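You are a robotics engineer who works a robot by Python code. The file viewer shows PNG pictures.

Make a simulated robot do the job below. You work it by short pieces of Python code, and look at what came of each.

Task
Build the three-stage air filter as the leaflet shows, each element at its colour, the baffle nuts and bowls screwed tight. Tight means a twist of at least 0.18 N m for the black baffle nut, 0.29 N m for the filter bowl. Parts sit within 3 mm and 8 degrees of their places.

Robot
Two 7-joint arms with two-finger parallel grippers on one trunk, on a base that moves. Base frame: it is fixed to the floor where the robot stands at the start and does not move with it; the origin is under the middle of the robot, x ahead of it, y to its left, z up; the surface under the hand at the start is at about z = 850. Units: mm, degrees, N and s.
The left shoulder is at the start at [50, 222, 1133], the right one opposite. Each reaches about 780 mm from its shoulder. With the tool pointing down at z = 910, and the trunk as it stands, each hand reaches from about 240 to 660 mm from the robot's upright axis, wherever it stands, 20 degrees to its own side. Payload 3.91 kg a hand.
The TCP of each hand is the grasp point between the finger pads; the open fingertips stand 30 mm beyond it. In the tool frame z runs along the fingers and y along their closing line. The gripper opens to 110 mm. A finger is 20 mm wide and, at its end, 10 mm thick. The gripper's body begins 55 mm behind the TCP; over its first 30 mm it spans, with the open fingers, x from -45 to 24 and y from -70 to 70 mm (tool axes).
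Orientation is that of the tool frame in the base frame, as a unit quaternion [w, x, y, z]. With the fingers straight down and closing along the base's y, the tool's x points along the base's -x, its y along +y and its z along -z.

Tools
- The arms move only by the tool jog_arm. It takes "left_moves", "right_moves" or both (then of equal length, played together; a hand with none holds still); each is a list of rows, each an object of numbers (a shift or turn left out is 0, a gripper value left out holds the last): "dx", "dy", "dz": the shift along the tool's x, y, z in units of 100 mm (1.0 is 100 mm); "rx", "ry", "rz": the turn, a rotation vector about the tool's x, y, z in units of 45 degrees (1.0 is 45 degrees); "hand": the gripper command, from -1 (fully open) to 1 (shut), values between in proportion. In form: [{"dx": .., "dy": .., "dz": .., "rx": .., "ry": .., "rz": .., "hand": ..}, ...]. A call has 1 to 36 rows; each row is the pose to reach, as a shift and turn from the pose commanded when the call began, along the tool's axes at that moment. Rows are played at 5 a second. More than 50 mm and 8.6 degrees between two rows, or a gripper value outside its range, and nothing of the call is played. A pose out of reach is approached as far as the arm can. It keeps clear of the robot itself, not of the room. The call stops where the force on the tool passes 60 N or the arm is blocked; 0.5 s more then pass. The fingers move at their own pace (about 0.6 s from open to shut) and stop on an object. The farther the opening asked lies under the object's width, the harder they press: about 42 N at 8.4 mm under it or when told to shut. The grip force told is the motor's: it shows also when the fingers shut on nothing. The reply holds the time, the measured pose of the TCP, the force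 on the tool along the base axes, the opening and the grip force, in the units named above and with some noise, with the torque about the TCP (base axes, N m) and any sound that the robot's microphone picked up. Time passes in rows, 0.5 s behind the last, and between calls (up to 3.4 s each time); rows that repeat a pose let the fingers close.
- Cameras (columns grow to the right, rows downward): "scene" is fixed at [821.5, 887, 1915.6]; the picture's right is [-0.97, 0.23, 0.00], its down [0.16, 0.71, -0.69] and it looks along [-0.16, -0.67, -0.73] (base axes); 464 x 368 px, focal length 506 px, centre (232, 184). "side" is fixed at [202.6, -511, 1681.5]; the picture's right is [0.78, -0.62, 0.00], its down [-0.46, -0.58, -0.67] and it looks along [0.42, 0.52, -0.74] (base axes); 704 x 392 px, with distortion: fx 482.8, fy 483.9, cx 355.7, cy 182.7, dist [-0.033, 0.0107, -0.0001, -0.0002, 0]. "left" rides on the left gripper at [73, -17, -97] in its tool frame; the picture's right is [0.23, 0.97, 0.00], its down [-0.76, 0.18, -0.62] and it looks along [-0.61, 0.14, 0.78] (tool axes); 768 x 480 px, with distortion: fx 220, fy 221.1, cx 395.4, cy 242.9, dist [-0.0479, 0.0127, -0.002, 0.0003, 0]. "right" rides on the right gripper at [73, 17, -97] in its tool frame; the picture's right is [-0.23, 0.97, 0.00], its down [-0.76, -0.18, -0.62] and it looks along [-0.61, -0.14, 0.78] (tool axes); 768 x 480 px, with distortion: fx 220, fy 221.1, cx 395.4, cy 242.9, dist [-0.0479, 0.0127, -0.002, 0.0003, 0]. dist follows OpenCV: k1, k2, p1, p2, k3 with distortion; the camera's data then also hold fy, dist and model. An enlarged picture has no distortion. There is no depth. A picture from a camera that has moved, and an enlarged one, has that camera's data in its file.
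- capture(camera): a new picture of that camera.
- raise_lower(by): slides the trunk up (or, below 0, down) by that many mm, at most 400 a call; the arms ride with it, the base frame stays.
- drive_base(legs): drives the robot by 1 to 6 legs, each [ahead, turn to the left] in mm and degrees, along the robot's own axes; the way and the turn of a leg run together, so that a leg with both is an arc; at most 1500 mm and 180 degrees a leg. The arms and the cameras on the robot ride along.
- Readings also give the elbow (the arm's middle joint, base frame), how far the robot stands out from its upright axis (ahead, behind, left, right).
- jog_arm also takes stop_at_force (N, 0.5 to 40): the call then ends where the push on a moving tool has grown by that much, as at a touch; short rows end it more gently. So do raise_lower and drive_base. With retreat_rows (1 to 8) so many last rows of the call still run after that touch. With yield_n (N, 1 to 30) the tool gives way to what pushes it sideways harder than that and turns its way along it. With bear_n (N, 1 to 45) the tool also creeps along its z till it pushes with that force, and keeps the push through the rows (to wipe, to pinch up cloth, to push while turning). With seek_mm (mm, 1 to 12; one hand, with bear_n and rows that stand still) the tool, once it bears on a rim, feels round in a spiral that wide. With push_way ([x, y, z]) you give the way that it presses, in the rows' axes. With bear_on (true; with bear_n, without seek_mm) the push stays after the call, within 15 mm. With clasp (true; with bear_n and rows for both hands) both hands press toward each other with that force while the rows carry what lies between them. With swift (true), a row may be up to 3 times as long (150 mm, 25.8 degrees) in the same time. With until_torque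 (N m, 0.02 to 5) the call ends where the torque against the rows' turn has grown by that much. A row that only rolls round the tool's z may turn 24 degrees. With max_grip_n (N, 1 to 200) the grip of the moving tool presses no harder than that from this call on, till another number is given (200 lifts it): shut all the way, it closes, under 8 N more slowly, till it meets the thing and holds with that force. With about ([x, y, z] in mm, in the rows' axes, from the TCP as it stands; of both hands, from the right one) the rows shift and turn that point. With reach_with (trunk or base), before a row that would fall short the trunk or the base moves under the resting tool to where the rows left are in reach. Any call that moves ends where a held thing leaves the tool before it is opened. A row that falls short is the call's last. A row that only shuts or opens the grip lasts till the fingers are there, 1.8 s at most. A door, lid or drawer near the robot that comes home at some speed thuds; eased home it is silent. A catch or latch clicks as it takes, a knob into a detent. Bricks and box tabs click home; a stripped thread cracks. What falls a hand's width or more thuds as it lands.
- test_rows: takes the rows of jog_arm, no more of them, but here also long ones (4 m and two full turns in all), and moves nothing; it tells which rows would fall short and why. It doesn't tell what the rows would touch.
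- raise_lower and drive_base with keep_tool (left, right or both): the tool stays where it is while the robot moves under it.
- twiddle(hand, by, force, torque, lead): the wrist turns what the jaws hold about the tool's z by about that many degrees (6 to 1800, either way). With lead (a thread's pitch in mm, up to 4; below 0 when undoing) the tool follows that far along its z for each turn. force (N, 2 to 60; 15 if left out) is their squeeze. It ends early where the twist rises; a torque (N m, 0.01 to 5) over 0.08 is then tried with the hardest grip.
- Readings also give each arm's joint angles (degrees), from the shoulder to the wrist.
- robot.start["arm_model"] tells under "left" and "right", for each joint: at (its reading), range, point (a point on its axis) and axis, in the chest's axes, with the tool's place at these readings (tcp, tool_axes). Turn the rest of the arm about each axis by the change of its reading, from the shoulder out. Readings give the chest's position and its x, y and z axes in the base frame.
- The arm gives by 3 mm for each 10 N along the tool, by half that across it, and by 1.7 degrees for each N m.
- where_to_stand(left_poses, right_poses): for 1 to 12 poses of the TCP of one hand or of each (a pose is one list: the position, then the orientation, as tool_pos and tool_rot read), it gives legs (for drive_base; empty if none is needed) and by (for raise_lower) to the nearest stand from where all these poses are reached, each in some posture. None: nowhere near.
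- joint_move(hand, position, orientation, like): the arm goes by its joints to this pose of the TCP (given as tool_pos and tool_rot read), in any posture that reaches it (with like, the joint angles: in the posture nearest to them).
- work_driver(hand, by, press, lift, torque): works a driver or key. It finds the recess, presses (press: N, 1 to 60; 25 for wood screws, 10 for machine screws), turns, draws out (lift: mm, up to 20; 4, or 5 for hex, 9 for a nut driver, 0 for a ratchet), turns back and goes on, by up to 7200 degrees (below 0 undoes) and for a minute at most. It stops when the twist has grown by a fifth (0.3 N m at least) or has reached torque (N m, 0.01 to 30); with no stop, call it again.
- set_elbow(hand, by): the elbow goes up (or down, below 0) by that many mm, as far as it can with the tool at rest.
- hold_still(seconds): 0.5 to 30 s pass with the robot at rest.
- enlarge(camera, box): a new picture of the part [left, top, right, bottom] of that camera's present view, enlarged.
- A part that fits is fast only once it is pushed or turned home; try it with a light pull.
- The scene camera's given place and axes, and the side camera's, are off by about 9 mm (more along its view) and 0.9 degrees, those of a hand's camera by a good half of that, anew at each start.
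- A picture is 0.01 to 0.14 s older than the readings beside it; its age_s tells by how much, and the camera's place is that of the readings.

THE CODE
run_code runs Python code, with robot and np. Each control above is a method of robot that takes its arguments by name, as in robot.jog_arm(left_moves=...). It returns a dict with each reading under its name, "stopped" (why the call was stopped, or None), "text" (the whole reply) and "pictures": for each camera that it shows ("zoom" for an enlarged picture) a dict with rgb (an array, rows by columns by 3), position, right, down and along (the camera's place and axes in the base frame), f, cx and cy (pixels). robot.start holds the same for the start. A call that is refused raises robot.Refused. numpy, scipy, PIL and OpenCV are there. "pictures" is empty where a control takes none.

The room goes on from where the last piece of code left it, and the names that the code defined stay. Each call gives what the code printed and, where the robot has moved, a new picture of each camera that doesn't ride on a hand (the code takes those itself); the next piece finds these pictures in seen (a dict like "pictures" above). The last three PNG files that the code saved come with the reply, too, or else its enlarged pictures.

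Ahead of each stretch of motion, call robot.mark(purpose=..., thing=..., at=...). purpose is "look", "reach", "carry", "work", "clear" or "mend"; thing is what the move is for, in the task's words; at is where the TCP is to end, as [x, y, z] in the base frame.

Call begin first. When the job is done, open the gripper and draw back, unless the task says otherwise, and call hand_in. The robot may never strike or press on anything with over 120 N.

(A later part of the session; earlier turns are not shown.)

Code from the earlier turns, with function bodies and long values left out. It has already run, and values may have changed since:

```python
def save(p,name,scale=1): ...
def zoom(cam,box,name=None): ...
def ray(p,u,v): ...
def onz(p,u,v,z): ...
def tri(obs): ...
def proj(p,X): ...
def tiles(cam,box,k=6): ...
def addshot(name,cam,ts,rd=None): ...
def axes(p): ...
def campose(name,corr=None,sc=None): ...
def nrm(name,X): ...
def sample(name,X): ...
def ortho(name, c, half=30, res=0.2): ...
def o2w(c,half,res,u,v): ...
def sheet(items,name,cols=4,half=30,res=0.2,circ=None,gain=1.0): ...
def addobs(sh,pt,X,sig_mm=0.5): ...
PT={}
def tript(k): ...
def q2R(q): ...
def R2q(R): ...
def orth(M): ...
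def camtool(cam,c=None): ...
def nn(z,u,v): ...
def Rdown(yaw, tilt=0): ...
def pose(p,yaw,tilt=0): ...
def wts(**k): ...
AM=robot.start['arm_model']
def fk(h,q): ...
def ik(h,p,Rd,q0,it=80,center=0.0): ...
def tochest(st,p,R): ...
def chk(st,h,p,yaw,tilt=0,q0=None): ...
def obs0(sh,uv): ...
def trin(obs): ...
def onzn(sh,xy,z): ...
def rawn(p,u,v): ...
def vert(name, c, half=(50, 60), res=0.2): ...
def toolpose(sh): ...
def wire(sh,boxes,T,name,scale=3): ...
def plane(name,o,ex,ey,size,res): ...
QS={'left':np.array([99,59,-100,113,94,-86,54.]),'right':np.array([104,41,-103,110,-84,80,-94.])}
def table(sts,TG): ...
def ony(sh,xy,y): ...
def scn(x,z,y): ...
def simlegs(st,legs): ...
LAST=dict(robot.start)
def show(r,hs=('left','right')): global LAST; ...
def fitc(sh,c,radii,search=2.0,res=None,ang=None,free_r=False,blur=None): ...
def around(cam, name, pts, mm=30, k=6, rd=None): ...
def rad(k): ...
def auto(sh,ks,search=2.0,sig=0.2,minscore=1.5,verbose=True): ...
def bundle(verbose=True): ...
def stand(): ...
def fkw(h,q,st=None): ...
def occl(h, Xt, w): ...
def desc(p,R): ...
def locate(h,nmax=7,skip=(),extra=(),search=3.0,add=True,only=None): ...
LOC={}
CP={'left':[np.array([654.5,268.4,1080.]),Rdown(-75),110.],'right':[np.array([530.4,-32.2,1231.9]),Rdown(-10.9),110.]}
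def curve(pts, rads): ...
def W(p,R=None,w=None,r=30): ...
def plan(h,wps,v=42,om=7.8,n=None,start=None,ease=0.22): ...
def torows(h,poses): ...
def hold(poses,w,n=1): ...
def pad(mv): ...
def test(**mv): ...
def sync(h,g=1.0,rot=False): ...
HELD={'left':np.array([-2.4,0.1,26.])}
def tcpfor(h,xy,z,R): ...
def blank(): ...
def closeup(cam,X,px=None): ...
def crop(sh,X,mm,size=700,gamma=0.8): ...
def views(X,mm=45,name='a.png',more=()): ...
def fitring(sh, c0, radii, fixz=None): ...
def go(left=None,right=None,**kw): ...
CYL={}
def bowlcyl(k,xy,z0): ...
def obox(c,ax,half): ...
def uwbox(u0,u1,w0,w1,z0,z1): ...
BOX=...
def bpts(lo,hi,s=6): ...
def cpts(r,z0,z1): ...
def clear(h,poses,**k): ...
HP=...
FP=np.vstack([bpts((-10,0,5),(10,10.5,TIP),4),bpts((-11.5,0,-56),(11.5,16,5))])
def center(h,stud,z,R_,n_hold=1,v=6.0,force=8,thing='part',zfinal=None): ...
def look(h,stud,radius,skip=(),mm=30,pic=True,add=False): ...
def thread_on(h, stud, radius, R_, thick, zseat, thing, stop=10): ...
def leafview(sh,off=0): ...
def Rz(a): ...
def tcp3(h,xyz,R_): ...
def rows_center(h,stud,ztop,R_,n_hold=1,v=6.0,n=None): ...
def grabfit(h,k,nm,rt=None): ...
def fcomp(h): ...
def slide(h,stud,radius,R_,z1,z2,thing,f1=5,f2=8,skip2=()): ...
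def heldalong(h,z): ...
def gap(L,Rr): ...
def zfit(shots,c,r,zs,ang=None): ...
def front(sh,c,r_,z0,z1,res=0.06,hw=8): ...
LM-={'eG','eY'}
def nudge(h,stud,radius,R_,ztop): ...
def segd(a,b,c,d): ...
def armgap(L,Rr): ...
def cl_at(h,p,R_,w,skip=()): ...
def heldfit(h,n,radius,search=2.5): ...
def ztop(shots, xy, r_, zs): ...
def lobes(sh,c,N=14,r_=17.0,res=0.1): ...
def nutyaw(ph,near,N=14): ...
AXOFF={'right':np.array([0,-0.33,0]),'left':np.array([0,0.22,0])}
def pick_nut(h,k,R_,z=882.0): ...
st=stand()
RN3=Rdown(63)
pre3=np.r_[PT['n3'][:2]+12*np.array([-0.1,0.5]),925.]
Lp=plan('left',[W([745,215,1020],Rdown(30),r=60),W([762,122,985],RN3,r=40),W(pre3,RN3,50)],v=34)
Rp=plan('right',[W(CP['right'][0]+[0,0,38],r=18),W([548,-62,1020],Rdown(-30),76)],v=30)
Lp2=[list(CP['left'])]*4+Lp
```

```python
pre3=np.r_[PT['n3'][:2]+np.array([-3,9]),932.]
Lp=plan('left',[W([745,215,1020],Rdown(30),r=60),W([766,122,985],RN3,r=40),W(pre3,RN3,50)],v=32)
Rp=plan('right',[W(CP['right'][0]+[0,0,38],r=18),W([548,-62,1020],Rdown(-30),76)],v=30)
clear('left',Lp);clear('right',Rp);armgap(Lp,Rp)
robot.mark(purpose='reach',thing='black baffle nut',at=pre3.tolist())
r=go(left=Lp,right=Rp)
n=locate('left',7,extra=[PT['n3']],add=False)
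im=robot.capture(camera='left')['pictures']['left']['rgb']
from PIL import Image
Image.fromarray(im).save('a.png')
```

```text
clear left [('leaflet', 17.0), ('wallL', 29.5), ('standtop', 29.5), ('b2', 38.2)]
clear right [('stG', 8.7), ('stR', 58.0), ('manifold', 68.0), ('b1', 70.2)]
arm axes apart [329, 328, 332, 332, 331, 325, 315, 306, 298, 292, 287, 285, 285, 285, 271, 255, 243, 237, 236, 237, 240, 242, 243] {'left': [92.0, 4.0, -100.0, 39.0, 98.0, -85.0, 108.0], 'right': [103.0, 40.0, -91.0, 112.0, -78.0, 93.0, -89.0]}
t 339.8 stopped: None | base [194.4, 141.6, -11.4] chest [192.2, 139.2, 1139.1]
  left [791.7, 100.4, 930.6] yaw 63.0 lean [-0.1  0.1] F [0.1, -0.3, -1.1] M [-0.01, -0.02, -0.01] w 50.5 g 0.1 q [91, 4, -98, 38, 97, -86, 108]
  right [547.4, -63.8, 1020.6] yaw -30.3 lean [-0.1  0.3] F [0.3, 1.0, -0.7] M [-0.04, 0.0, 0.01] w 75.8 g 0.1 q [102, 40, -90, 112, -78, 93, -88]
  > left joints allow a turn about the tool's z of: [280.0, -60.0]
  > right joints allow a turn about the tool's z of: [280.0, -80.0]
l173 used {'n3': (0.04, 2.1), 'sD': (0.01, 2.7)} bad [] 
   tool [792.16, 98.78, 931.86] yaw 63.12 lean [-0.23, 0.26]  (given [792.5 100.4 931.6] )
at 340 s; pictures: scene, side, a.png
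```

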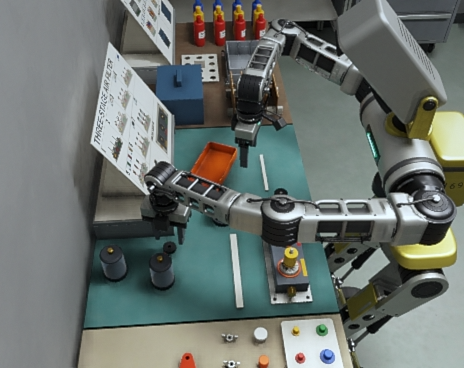

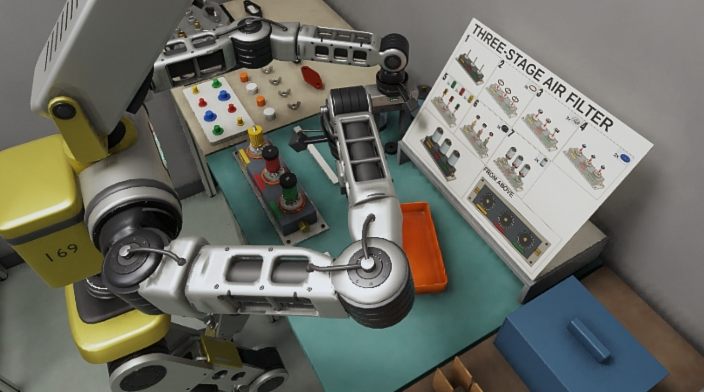

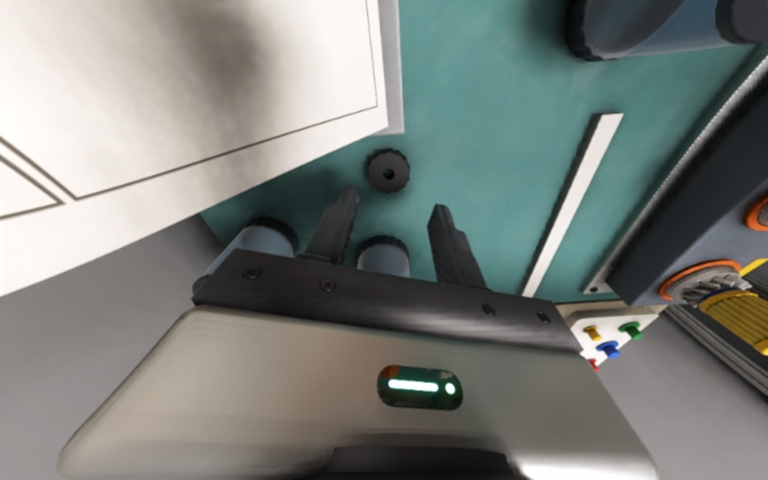

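```python
import cv2
pic=robot.capture(camera='left')['pictures']['left']
print({k:v for k,v in pic.items() if k!='rgb'})
o,Rc=campose(n);print(o,Rc)
K=np.array([[220,0,395.4],[0,221.1,242.9],[0,0,1.]]);D=np.array([-0.0479,0.0127,-0.002,0.0003,0])
def pj(P):
    Y=(np.array(P,float)-o)@Rc
    ok=Y[:,2]>5
    uv,_=cv2.projectPoints(Y[ok].reshape(-1,1,3),np.zeros(3),np.zeros(3),K,D);return uv.reshape(-1,2)
im=cv2.resize(pic['rgb'],None,fx=2,fy=2,interpolation=cv2.INTER_CUBIC).copy()
c,A,hf=BOX['leaflet']
E=[c+A@[s*hf[0],hf[1],0] for s in np.linspace(-1,1,60)]+[c+A@[-hf[0],s*hf[1],0] for s in np.linspace(0.3,1,40)]
for u in pj(E):
    if np.all(np.abs(u)<2000): cv2.circle(im,tuple((u*2).astype(int).tolist()),2,(255,0,0),-1)
tp,tR,_=LOC['left']
H=HP['left'];H=H[(H[:,2]>-100)&(H[:,0]<40)]
for u in pj(tp+H@tR.T):
    if np.all(np.abs(u)<2000): cv2.circle(im,tuple((u*2).astype(int).tolist()),2,(255,255,0),-1)
Image.fromarray(im).save('a.png')
for z in sorted(set(HP['left'][:,2].round())):
    s=HP['left'][HP['left'][:,2].round()==z];print(z,s[:,:2].min(0),s[:,:2].max(0))
```

```text
{'position': array([ 774.9,   27.1, 1028.5]), 'right': array([-1. ,  0.2,  0. ]), 'down': array([0.2, 0.8, 0.6]), 'along': array([ 0.1,  0.6, -0.8]), 'f': 220.0, 'cx': 395.4, 'cy': 242.9, 'fy': 221.1, 'dist': array([-0.,  0., -0.,  0.,  0.]), 'model': 'radial', 'age_s': 0.032}
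[ 774.8   24.9 1034.5] [[-1.   0.2  0.1]
 [ 0.2  0.8  0.6]
 [ 0.   0.6 -0.8]]
-240.0 [-50. -50.] [50. 50.]
-232.0 [-50. -50.] [50. 50.]
-224.0 [-50. -50.] [50. 50.]
-216.0 [-50. -50.] [50. 50.]
-208.0 [-50. -50.] [50. 50.]
-200.0 [-50. -50.] [50. 50.]
-192.0 [-50. -50.] [50. 50.]
-184.0 [-50. -50.] [50. 50.]
-176.0 [-50. -50.] [50. 50.]
-168.0 [-50. -50.] [50. 50.]
-160.0 [-50. -50.] [50. 50.]
-152.0 [-50. -50.] [50. 50.]
-144.0 [-50. -50.] [50. 50.]
-135.0 [-40. -40.] [40. 40.]
-127.0 [-40. -40.] [40. 40.]
-125.0 [ 64. -34.] [98. -1.]
-119.0 [-40. -40.] [98. 40.]
-113.0 [ 64. -34.] [98. -1.]
-111.0 [-40. -40.] [40. 40.]
-108.0 [ 64. -34.] [98. -1.]
-103.0 [-40. -40.] [40. 40.]
-102.0 [ 64. -34.] [98. -1.]
-100.0 [-24. -51.] [24. 51.]
-98.0 [-45. -16.] [-22.  16.]
-96.0 [ 64. -34.] [98. -1.]
-94.0 [-24. -51.] [24. 51.]
-93.0 [-45. -16.] [-22.  16.]
-90.0 [ 64. -34.] [98. -1.]
-89.0 [-24. -51.] [24. 51.]
-87.0 [-45. -16.] [-22.  16.]
-83.0 [-24. -51.] [24. 51.]
-82.0 [-45. -16.] [-22.  16.]
-78.0 [-24. -51.] [24. 51.]
-76.0 [-45. -16.] [-22.  16.]
-72.0 [-24. -51.] [24. 51.]
-71.0 [-45. -16.] [-22.  16.]
-67.0 [-24. -51.] [24. 51.]
-66.0 [-45. -16.] [-22.  16.]
-61.0 [-24. -51.] [24. 51.]
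-60.0 [-45. -16.] [-22.  16.]
-56.0 [-24. -51.] [24. 51.]
-55.0 [-45. -16.] [-22.  16.]
-50.0 [-24. -51.] [24. 51.]
at 340 s; pictures: a.png
```

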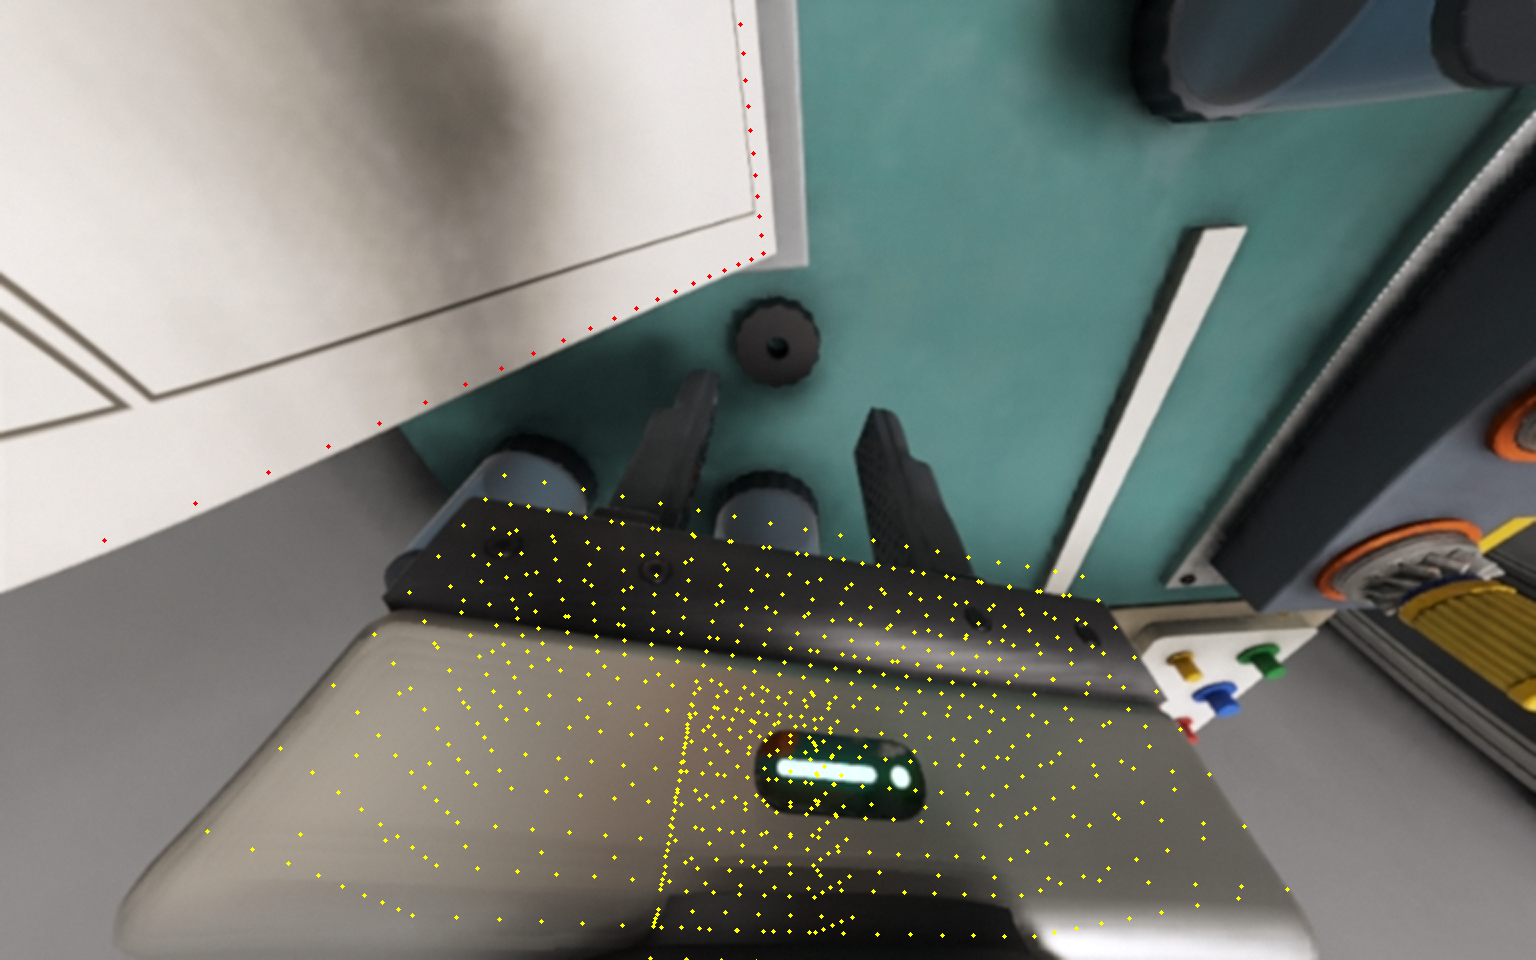

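```python
pick_nut('left','n3',RN3,z=882.5)
print(LOC['left'][0])
```

```text
t 342.8 stopped: None | base [194.4, 141.6, -11.4] chest [192.2, 139.2, 1139.1]
  left [796.5, 90.9, 882.7] yaw 63.0 lean [-0.1  0.1] F [0.5, 0.1, -0.2] M [-0.01, -0.01, 0.01] w 43.9 g 0.1 q [85, -2, -98, 27, 94, -82, 104]
  > left joints allow a turn about the tool's z of: [270.0, -70.0]
l174 used {'n3': (0.04, 1.4)} bad [] 
   tool [797.01, 88.37, 883.26] yaw 63.03 lean [-0.13, 0.15]  (given [796.9  89.8 884.2] )
err [-1.1  2.1 -0.8]
t 343.7 stopped: None | base [194.4, 141.6, -11.4] chest [192.2, 139.2, 1139.1]
  left [795.0, 92.0, 882.8] yaw 63.0 lean [-0.1  0.1] F [-0.1, 0.4, -0.9] M [0.01, 0.0, 0.05] w 34.1 g 24.0 q [85, -1, -98, 30, 94, -82, 105]
  > left joints allow a turn about the tool's z of: [270.0, -60.0]
l175 used {} bad [] 
   tool [795.96, 91.89, 882.86] yaw 62.98 lean [-0.21, 0.26]  (given [796.   91.9 882.9] )
[795.6  91.7 860.2] 1.191617735760061 [ 0.4  0.1 22.6]
[796.   91.9 882.9]
at 344 s; pictures: scene, side, a.png
```

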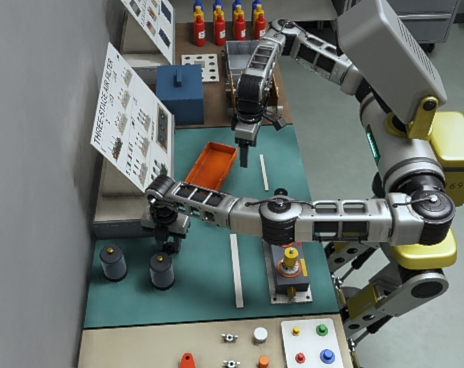

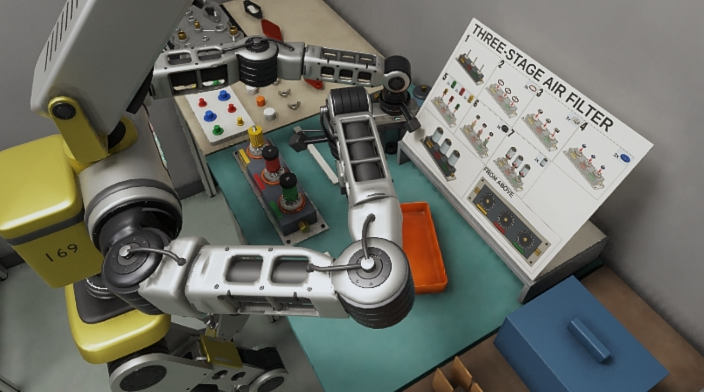

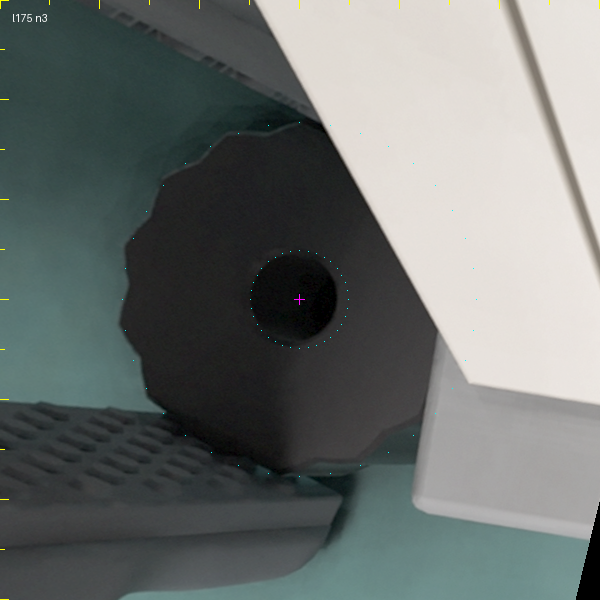

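```python
sync('left',1.0)
RYp=Rdown(20)
pY=tcp3('left',[*PT['tY'][:2],991.0],RYp)
c=CP['left'][0]
Lp=plan('left',[W(c+[-3,6,45],RN3,r=25),W([745,135,990],Rdown(58),r=50),W([585,228,1030],Rdown(28),r=40),W(pY,RYp)],v=27)
RB1=Rdown(-30);preb1=np.r_[PT['b1'][:2],978.]
Rp=[list(CP['right'])]*(len(Lp)-10)+plan('right',[W([615,0,1008],r=30),W(preb1,RB1,76)],n=10)
print(len(Lp));clear('left',Lp,held=(17.7,22,34));clear('right',Rp);armgap(Lp,Rp);test(left=Lp,right=Rp)
```

```text
19
clear left [('stY', 10.2), ('leaflet', 10.7), ('wallL', 14.1), ('standtop', 14.1)]
clear right [('b1', 15.7), ('tray', 71.8), ('stG', 92.9), ('manifold', 96.1)]
arm axes apart [244, 243, 242, 239, 232, 225, 219, 213, 211, 207, 197, 184, 177, 180, 186, 195, 203, 205, 205] {'left': [103.0, 54.0, -89.0, 134.0, 104.0, -93.0, 111.0], 'right': [97.0, 16.0, -93.0, 86.0, -84.0, 89.0, -92.0]}
test: every row is in reach
at 344 s; pictures: scene, side
```

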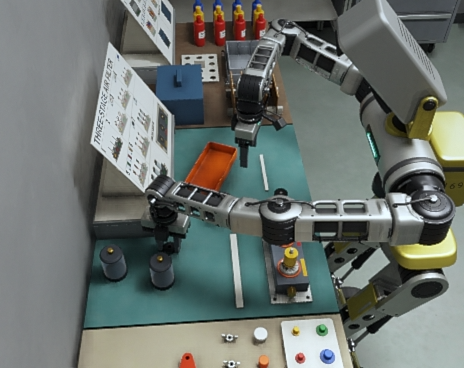

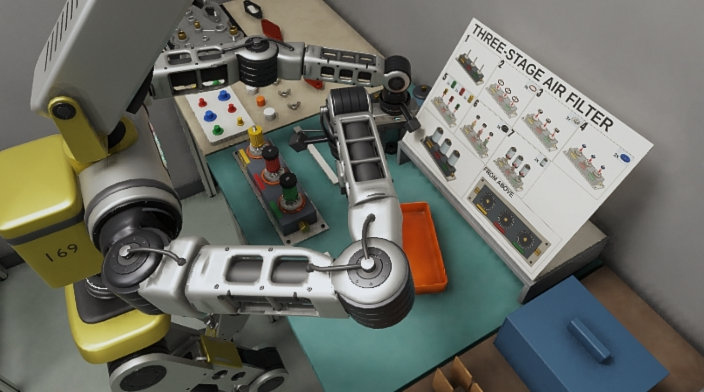

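```python
Lp=plan('left',[W(c+[-4,8,45],RN3,r=25),W([745,135,990],Rdown(58),r=50),W([585,228,1032],Rdown(28),r=40),W(pY+[0,0,1],RYp)],n=23,ease=0.3)
Rp=[list(CP['right'])]*(len(Lp)-10)+plan('right',[W([615,0,1008],r=30),W(preb1,RB1,76)],n=10)
clear('left',Lp,held=(17.7,22,34))
robot.mark(purpose='carry',thing='black baffle nut',at=pY.tolist())
r=go(left=Lp,right=Rp)
n=look('left','tY',4.9)
```

```text
clear left [('leaflet', 10.4), ('stY', 11.3), ('wallL', 13.7), ('standtop', 13.7)]
t 348.7 stopped: None | base [194.4, 141.6, -11.4] chest [191.3, 140.2, 1137.3]
  left [524.0, 250.3, 1013.9] yaw 20.3 lean [0. 0.] F [0.1, -0.4, 0.1] M [0.0, -0.01, 0.02] w 34.1 g 23.9 q [107, 54, -92, 134, 105, -91, 111]
  right [638.6, 24.4, 978.8] yaw -30.2 lean [0.1 0.2] F [-0.9, -0.6, -0.4] M [0.01, 0.01, 0.0] w 75.8 g 0.0 q [96, 17, -93, 86, -84, 89, -92]
  > left joints allow a turn about the tool's z of: [280.0, -60.0]
  > right joints allow a turn about the tool's z of: [270.0, -80.0]
l176 used {'tR': (0.08, 4.4), 'sC': (0.06, 3.0), 'b1': (0.02, 2.6)} bad [] 
   tool [523.71, 248.5, 1014.04] yaw 20.29 lean [0.06, -0.11]  (given [ 524.5  249.4 1013.2] )
held at [524.2, 248.88, 991.41] score 2.1 in tool [-0.59, 0.24, 22.62]
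off [-0.37, 0.1] | cmd-loc [1.3, 0.34, 0.59]
at 349 s; pictures: scene, side, b.png
```

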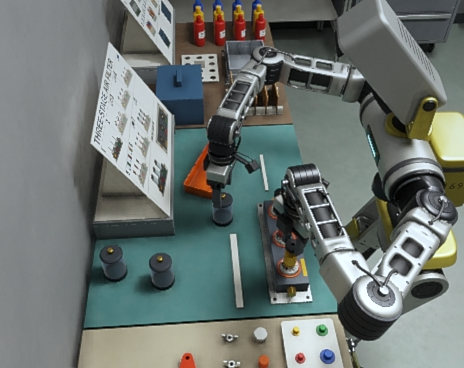

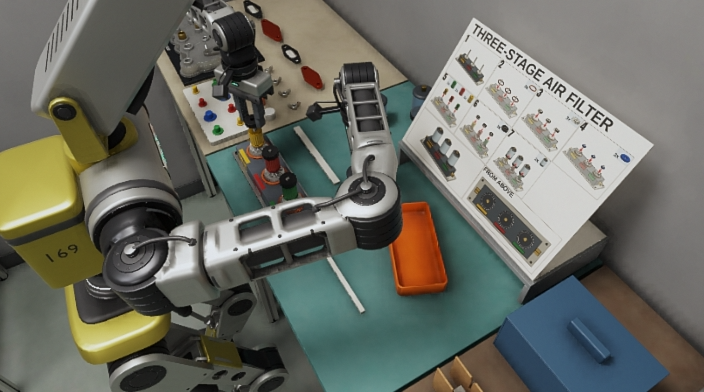

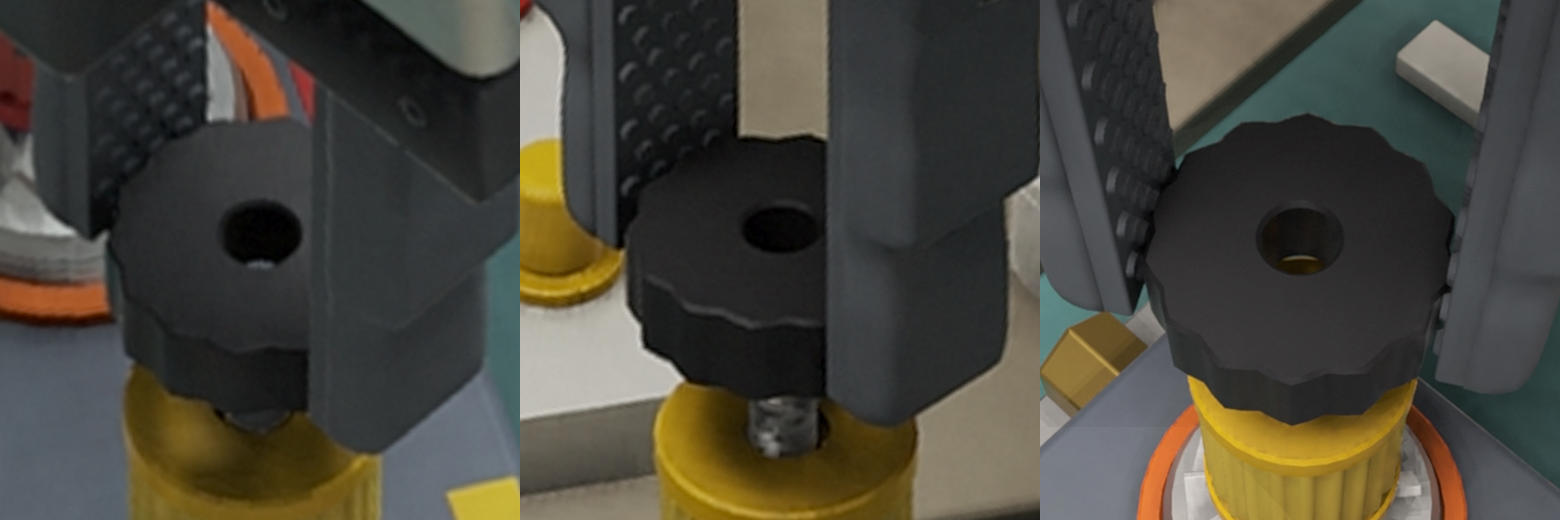

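```python
sync('left',0.95)
robot.mark(purpose='carry',thing='black baffle nut',at=tcp3('left',[*PT['tY'][:2],976],RYp).tolist())
r=go(left=rows_center('left','tY',971.5,RYp,1,2.2),stop_at_force=4)
n=look('left','tY',4.9)
print(LOC['left'][0])
```

```text
t 351.4 stopped: stopped in row 11 (left hand): the force on the tool changed by as much as was asked; the commanded pose now lies on the row's line, as far along as the tool got | base [194.4, 141.7, -11.4] chest [191.3, 140.1, 1137.2]
  left [525.2, 249.2, 997.2] yaw 20.3 lean [0. 0.] F [0.0, -0.1, 1.4] M [-0.03, 0.0, -0.01] w 33.9 g 23.8 q [104, 55, -94, 134, 102, -90, 111]
  > left joints allow a turn about the tool's z of: [280.0, -60.0]
  > stopped in row 11 (left hand): the force on the tool changed by as much as was asked; the commanded pose now lies on the row's line, as far along as the tool got
l179 used {'tR': (0.04, 4.3), 'tY': (0.08, 3.5), 'sC': (0.05, 2.8), 'b1': (0.02, 2.4)} bad [] 
   tool [524.19, 248.44, 998.63] yaw 20.32 lean [-0.01, -0.1]  (given [524.6 251.1 998.7] )
held at [524.5, 248.76, 976.01] score 2.2 in tool [-0.42, 0.23, 22.62]
off [-0.07, -0.02] | cmd-loc [-0.09, -0.08, -1.46]
[524.2 248.4 998.6]
at 351 s; pictures: scene, side, b.png
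```

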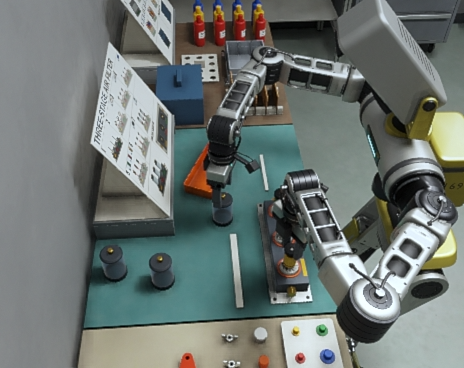

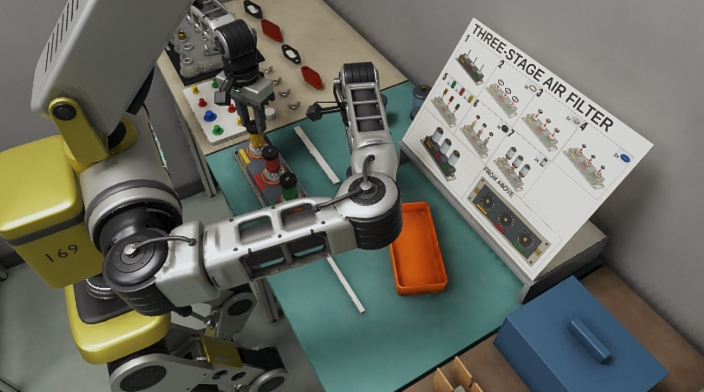

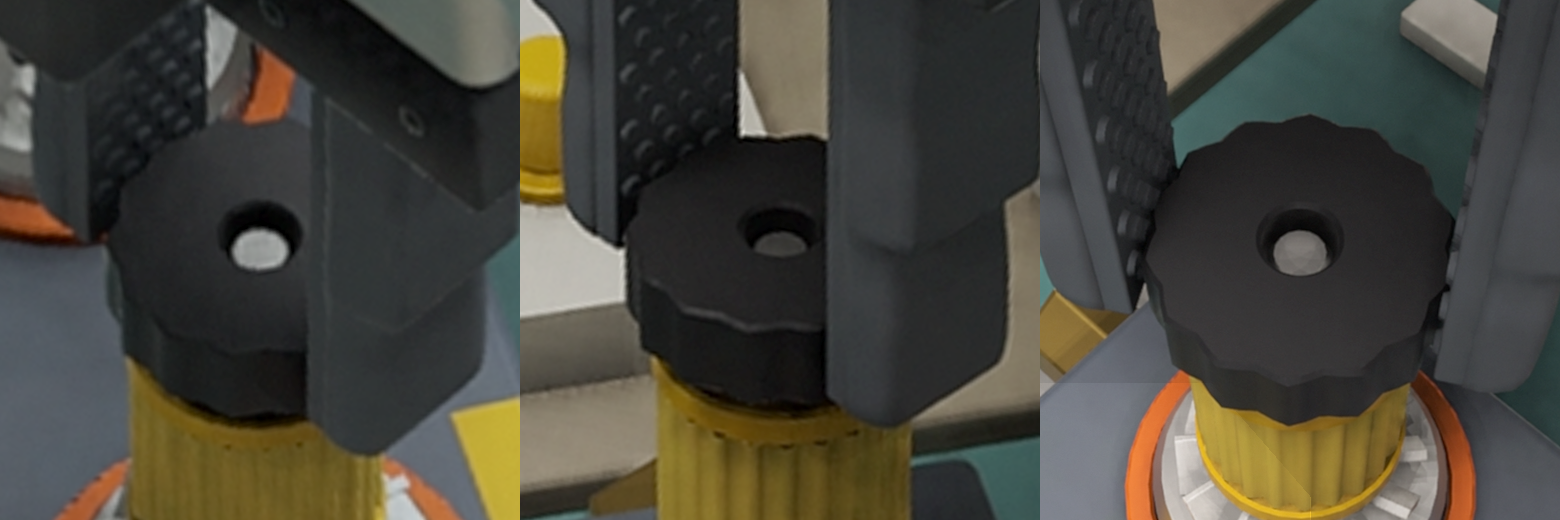

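```python
robot.mark(purpose='work',thing='black baffle nut',at=[524.4,248.6,994.7])
r=robot.twiddle(hand='left',by=1440,force=15,torque=0.27,lead=1.25)
show(r,['left'])
n=locate('left',7,extra=[PT['tY']],add=False)
ztop([n],PT['tY'][:2],4.9,[972])
views(PT['tY']-[0,0,5],30,'b.png',more=[n])
```

```text
t 427.6 stopped: the twist at the wrist rose to the torque asked for | base [194.4, 141.6, -11.4] chest [191.3, 140.1, 1137.3]
  left [524.6, 249.9, 992.6] yaw -109.2 lean [ 0.1 -0.5] F [-1.0, -0.4, 1.1] M [0.01, -0.02, 0.03] w 52.5 g 0.0 q [69, 49, -56, 135, 93, -112, -16]
  > fingers rolled: 1085.0
  > strokes: 9
  > stopped: the twist at the wrist rose to the torque asked for
l182 used {'tY': (0.14, 3.7), 'sC': (0.22, 3.7), 'sD': (0.21, 3.5)} bad [] 
   tool [524.47, 249.93, 994.71] yaw -109.13 lean [0.04, -0.62]  (given [522.8 248.4 994.2] )
l182 z 972.48 side 0.03 score 2.0
at 428 s; pictures: scene, side, b.png
```

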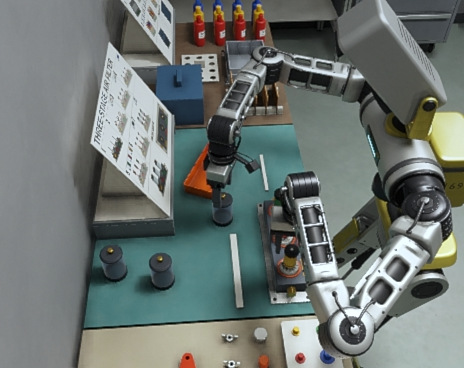

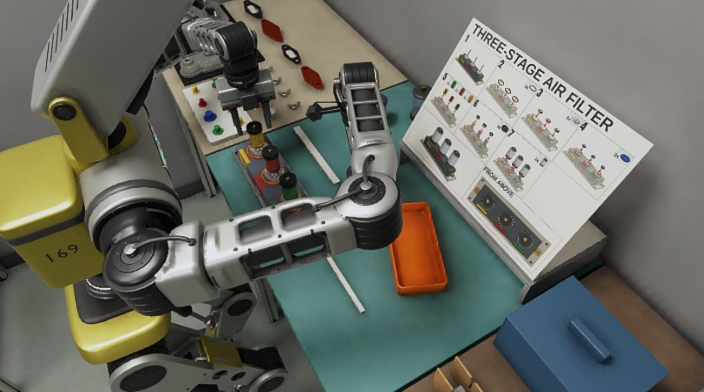

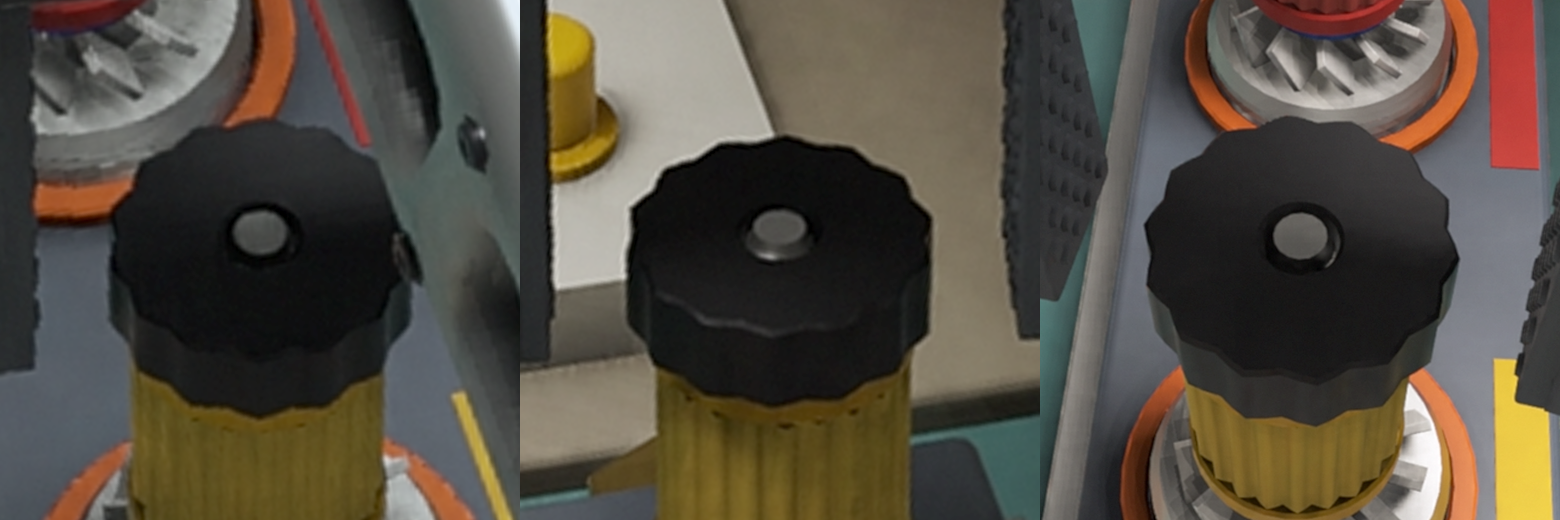

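```python
CYL['stY'].append((PT['tY'][:2].copy(),17.7,960,972.2))
CP['left'][2]=52.5;sync('left',1.0,rot=True)
nr=locate('right',7,extra=[PT['b1'],PT['b1']-[0,0,60]],add=False)
views(PT['b1']-[0,0,48],70,'b.png',more=[nr])
```

```text
r185 used {'b1': (0.05, 3.3), 'sB': (0.01, 3.6), 'b2': (0.01, 2.0)} bad [] 
   tool [638.22, 23.57, 978.88] yaw -30.29 lean [0.19, 0.14]  (given [639.8  23.9 978.7] )
at 428 s; pictures: b.png
```

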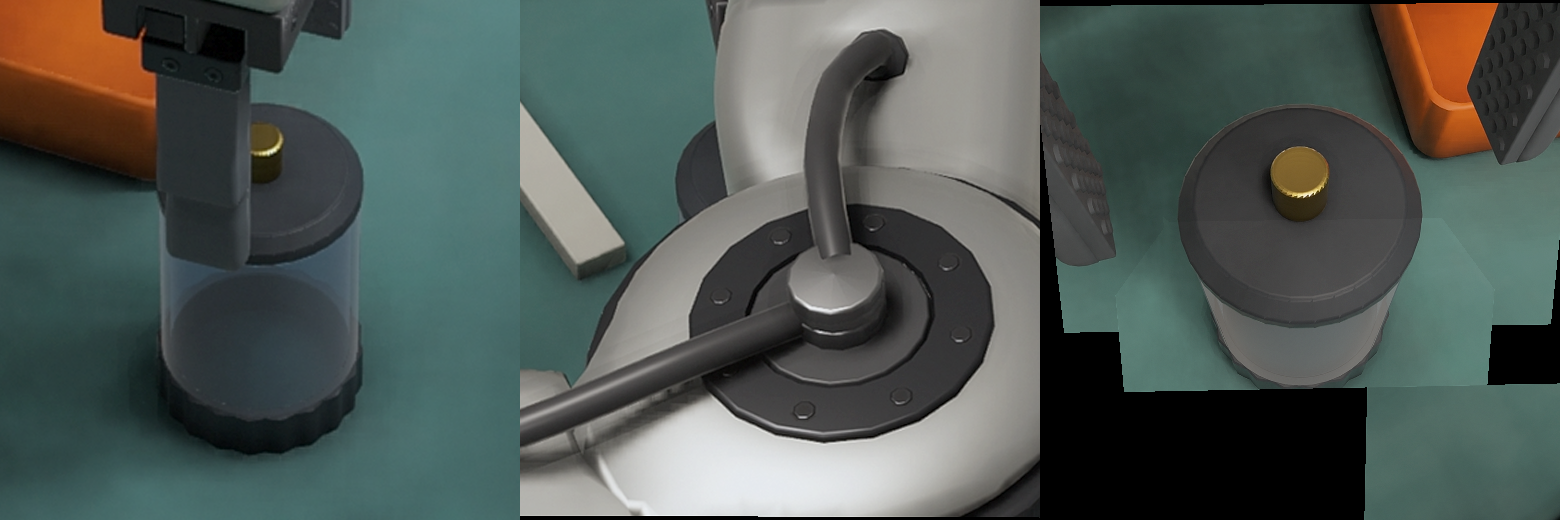

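```python
st=stand()
qL=np.array(LAST['left_joint angles'])
for y in (-90,-60,-30,0,30,60):
    q,e,m=chk(st,'left',[*PT['b2'][:2],978],y,0,QS['left']);q2,e2,m2=chk(st,'left',[*PT['b2'][:2],922],y,0,q)
    x,R_,P=fkw('left',q,st);G0=np.r_[PT['tG'][:2],1000];G1=np.r_[PT['tG'][:2],1300]
    print(y,q.round(),round(e,1),q2.round(),round(e2,1),'toG',[round(segd(a,b,G0,G1)) for a,b in((P[1],P[3]),(P[3],P[5]))],np.round(P[3]),cl_at('left',[*PT['b2'][:2],922],Rdown(y),76,skip=['b2']))
for k in ('tR','tY'):
  for z in (975,1060):
    q,e,m=chk(st,'left',[*PT[k][:2],z],20,0,QS['left']);print(k,z,q.round(),round(e,1),round(m))
q,e,m=chk(st,'right',[*PT['tG'][:2],1060],0,0,np.array(LAST['right_joint angles']));print(q.round(),e,m)
```

```text
-90 [ 93.  13. -89.  38.  90. -93. -54.] 0.0 [ 86.  13. -85.  39.  85. -89. -54.] 0.0 toG [270, 272] [ 582.  339. 1152.] clear left [('b3', 43.1), ('leaflet', 98.8), ('beige', 108.1)]
-60 [ 93.  13. -89.  38.  90. -93. -24.] 0.0 [ 86.  13. -85.  39.  85. -89. -24.] 0.0 toG [270, 272] [ 582.  338. 1152.] clear left [('b3', 63.3), ('beige', 87.0), ('leaflet', 97.7)]
-30 [ 93.  13. -89.  38.  90. -93.   6.] 0.0 [ 86.  13. -85.  39.  85. -89.   6.] 0.0 toG [270, 272] [ 582.  338. 1152.] clear left [('b3', 65.3), ('beige', 76.1), ('wallL', 86.7)]
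0 [ 93.  13. -89.  38.  90. -93.  36.] 0.0 [ 86.  13. -85.  38.  85. -89.  36.] 0.0 toG [270, 272] [ 582.  338. 1152.] clear left [('b3', 63.8), ('beige', 75.6), ('wallL', 86.1)]
30 [ 93.  13. -89.  38.  90. -93.  66.] 0.0 [ 86.  13. -85.  38.  85. -89.  66.] 0.0 toG [270, 272] [ 582.  338. 1152.] clear left [('b3', 48.7), ('beige', 81.3), ('leaflet', 89.4)]
60 [ 93.  13. -89.  38.  90. -93.  96.] 0.0 [ 86.  13. -85.  38.  85. -89.  96.] 0.0 toG [270, 272] [ 582.  338. 1152.] clear left [('b3', 41.4), ('leaflet', 50.8), ('wallL', 97.5)]
tR 975 [104.  33. -98. 127.  99. -83. 124.] 0.0 17
tR 1060 [118.  33. -94. 123. 115. -87. 119.] 0.0 21
tY 975 [102.  54. -96. 135.  97. -88. 111.] 0.0 9
tY 1060 [118.  53. -94. 130. 114. -93. 108.] 0.0 14
[117.  18. -94. 113. -64.  85. -99.] 0.0004120523474187391 30.375551714737796
at 428 s; pictures: none, as the robot has not moved
```

```python
sync('right',1.0)
RB2=Rdown(-5);preb2=np.r_[PT['b2'][:2],980.]
Lp=plan('left',[W(CP['left'][0]+[0,0,40],r=18),W([790,192,1015],Rdown(-12),76,r=30),W(preb2,RB2,76)],v=32)
gb1=np.r_[PT['b1'][:2],922.]-RB1@AXOFF['right']
Rp=[list(CP['right'])]*(len(Lp)-9)+plan('right',[W(gb1,RB1,68)],n=9)
print(len(Lp));a=clear('left',Lp);b=clear('right',Rp);armgap(Lp,Rp);t=test(left=Lp,right=Rp)
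assert a>5 and b>5 and 'every row' in t['text']
robot.mark(purpose='reach',thing='filter bowl',at=gb1.tolist())
r=go(left=Lp,right=Rp)
nr=locate('right',7,extra=[PT['b1'],PT['b1']-[0,0,60],PT['b1']-[0,0,90]],add=False)
print('err',gb1-LOC['right'][0])
views(PT['b1']-[0,0,48],70,'b.png',more=[nr])
```

```text
21
clear left [('stY', 8.2), ('b2', 17.2), ('stR', 59.6), ('manifold', 67.4)]
clear right [('b1', 7.2), ('tray', 37.8), ('stG', 57.5), ('stR', 77.7)]
arm axes apart [207, 207, 206, 200, 194, 187, 182, 179, 179, 181, 186, 192, 198, 204, 209, 205, 201, 204, 206, 208, 209] {'left': [86.0, 12.0, -66.0, 38.0, 69.0, -101.0, 30.0], 'right': [91.0, 16.0, -96.0, 86.0, -88.0, 84.0, -92.0]}
test: every row is in reach
t 432.2 stopped: None | base [194.4, 141.6, -11.4] chest [192.0, 138.4, 1137.8]
  left [823.9, 183.9, 979.5] yaw -5.3 lean [ 0.1 -0. ] F [-0.6, 0.2, -0.3] M [-0.01, -0.04, 0.02] w 76.5 g 0.0 q [91, 14, -82, 39, 84, -96, 32]
  right [638.2, 23.5, 921.2] yaw -30.3 lean [0.1 0.1] F [0.5, 1.3, -0.4] M [-0.03, -0.03, -0.01] w 68.3 g 0.1 q [91, 16, -96, 86, -89, 84, -92]
  > left joints allow a turn about the tool's z of: [200.0, -140.0]
  > right joints allow a turn about the tool's z of: [260.0, -80.0]
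r188 used {'b1': (0.03, 3.3), 'sB': (0.0, 3.5)} bad [] 
   tool [638.48, 22.81, 921.62] yaw -30.33 lean [0.14, 0.03]  (given [639.   23.8 921.5] )
err [0.7 0.6 0.4]
at 432 s; pictures: scene, side, b.png
```

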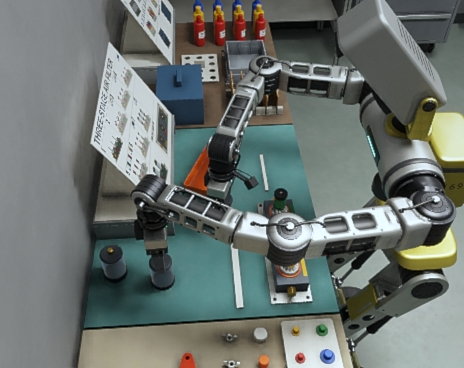

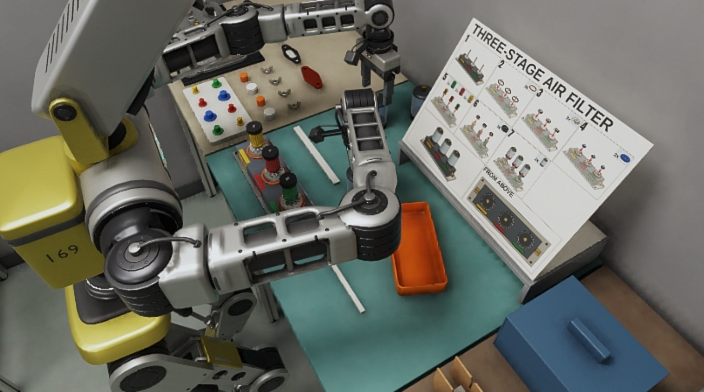

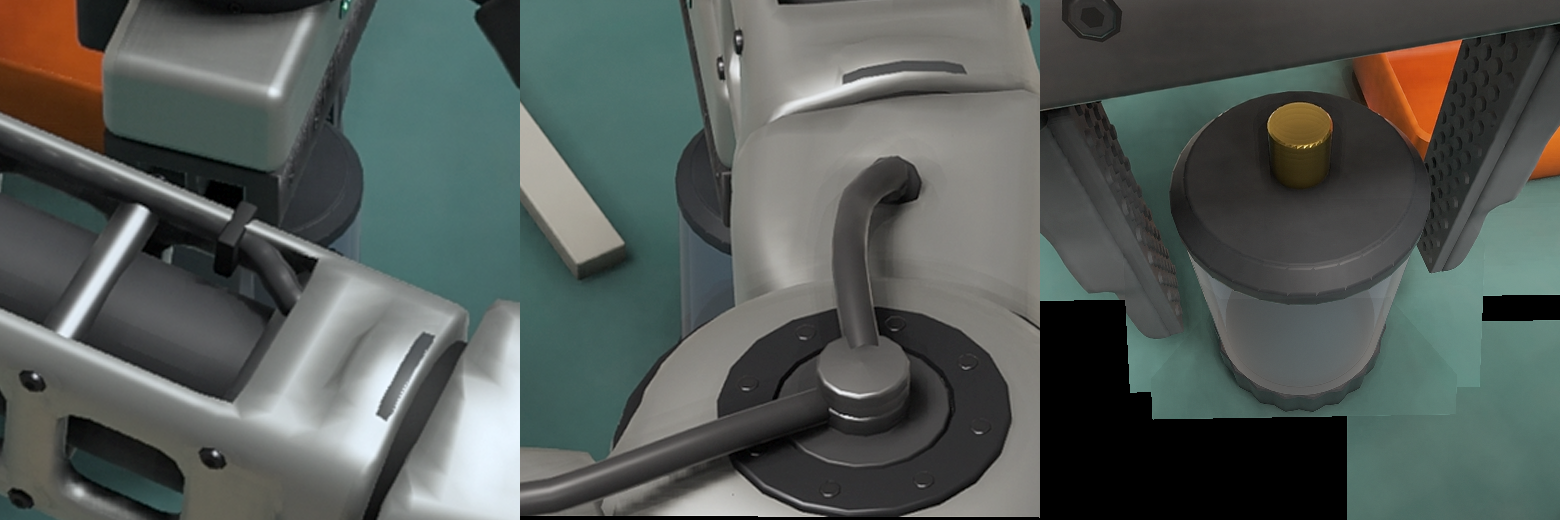

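```python
sync('right',0.85);LM.discard('b1');CYL.pop('b1')
r=go(right=[[gb1,RB1,68.],[gb1,RB1,0.]],max_grip_n=30)
nr=locate('right',7,extra=[PT['b1'],PT['b1']-[0,0,60],PT['b1']-[0,0,90]],add=False)
X,s=fitc(nr,PT['b1'],5.92,1.5,blur=0.12);HELD['right']=(X-LOC['right'][0])@LOC['right'][1];print(X,s,HELD['right'].round(2).tolist())
REFB={'right':nr}
for z,rr in((862.5,26),(862.5,27.5),(848.5,27.5),(935.5,22.5)):
    X2,s2,r2=fitc(nr,np.r_[PT['b1'][:2],z],rr,1.5,free_r=True,blur=0.15);print(z,(X2-PT['b1'])[:2].round(2).tolist(),round(s2,2),round(r2,2))
sheet([(nr,X,'top',[5.92]),(nr,np.r_[X[:2],862.5],'collar',[26,28])],'a.png',cols=2,half=36,res=0.1,gain=1.5)
```

```text
t 433.1 stopped: None | base [194.4, 141.6, -11.4] chest [192.1, 138.3, 1137.8]
  right [639.2, 23.4, 921.9] yaw -30.3 lean [0. 0.] F [0.8, 0.8, 0.2] M [0.03, -0.03, 0.01] w 53.9 g 26.7 q [91, 16, -96, 86, -89, 84, -92]
  > right joints allow a turn about the tool's z of: [260.0, -80.0]
r191 used {'sB': (0.02, 3.5)} bad [] 
   tool [639.43, 23.38, 922.31] yaw -30.27 lean [0.08, -0.05]  (given [639.4  24.3 921.9] )
[638.9  23.5 945.8] 3.8275542317997213 [0.47, -0.21, -23.48]
862.5 [-0.07, 0.9] 1.11 26.07
862.5 [0.36, -0.36] 1.55 27.26
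848.5 [-0.18, 1.07] 1.06 27.59
935.5 [-0.82, 0.99] 1.92 22.75
at 433 s; pictures: scene, side, a.png
```

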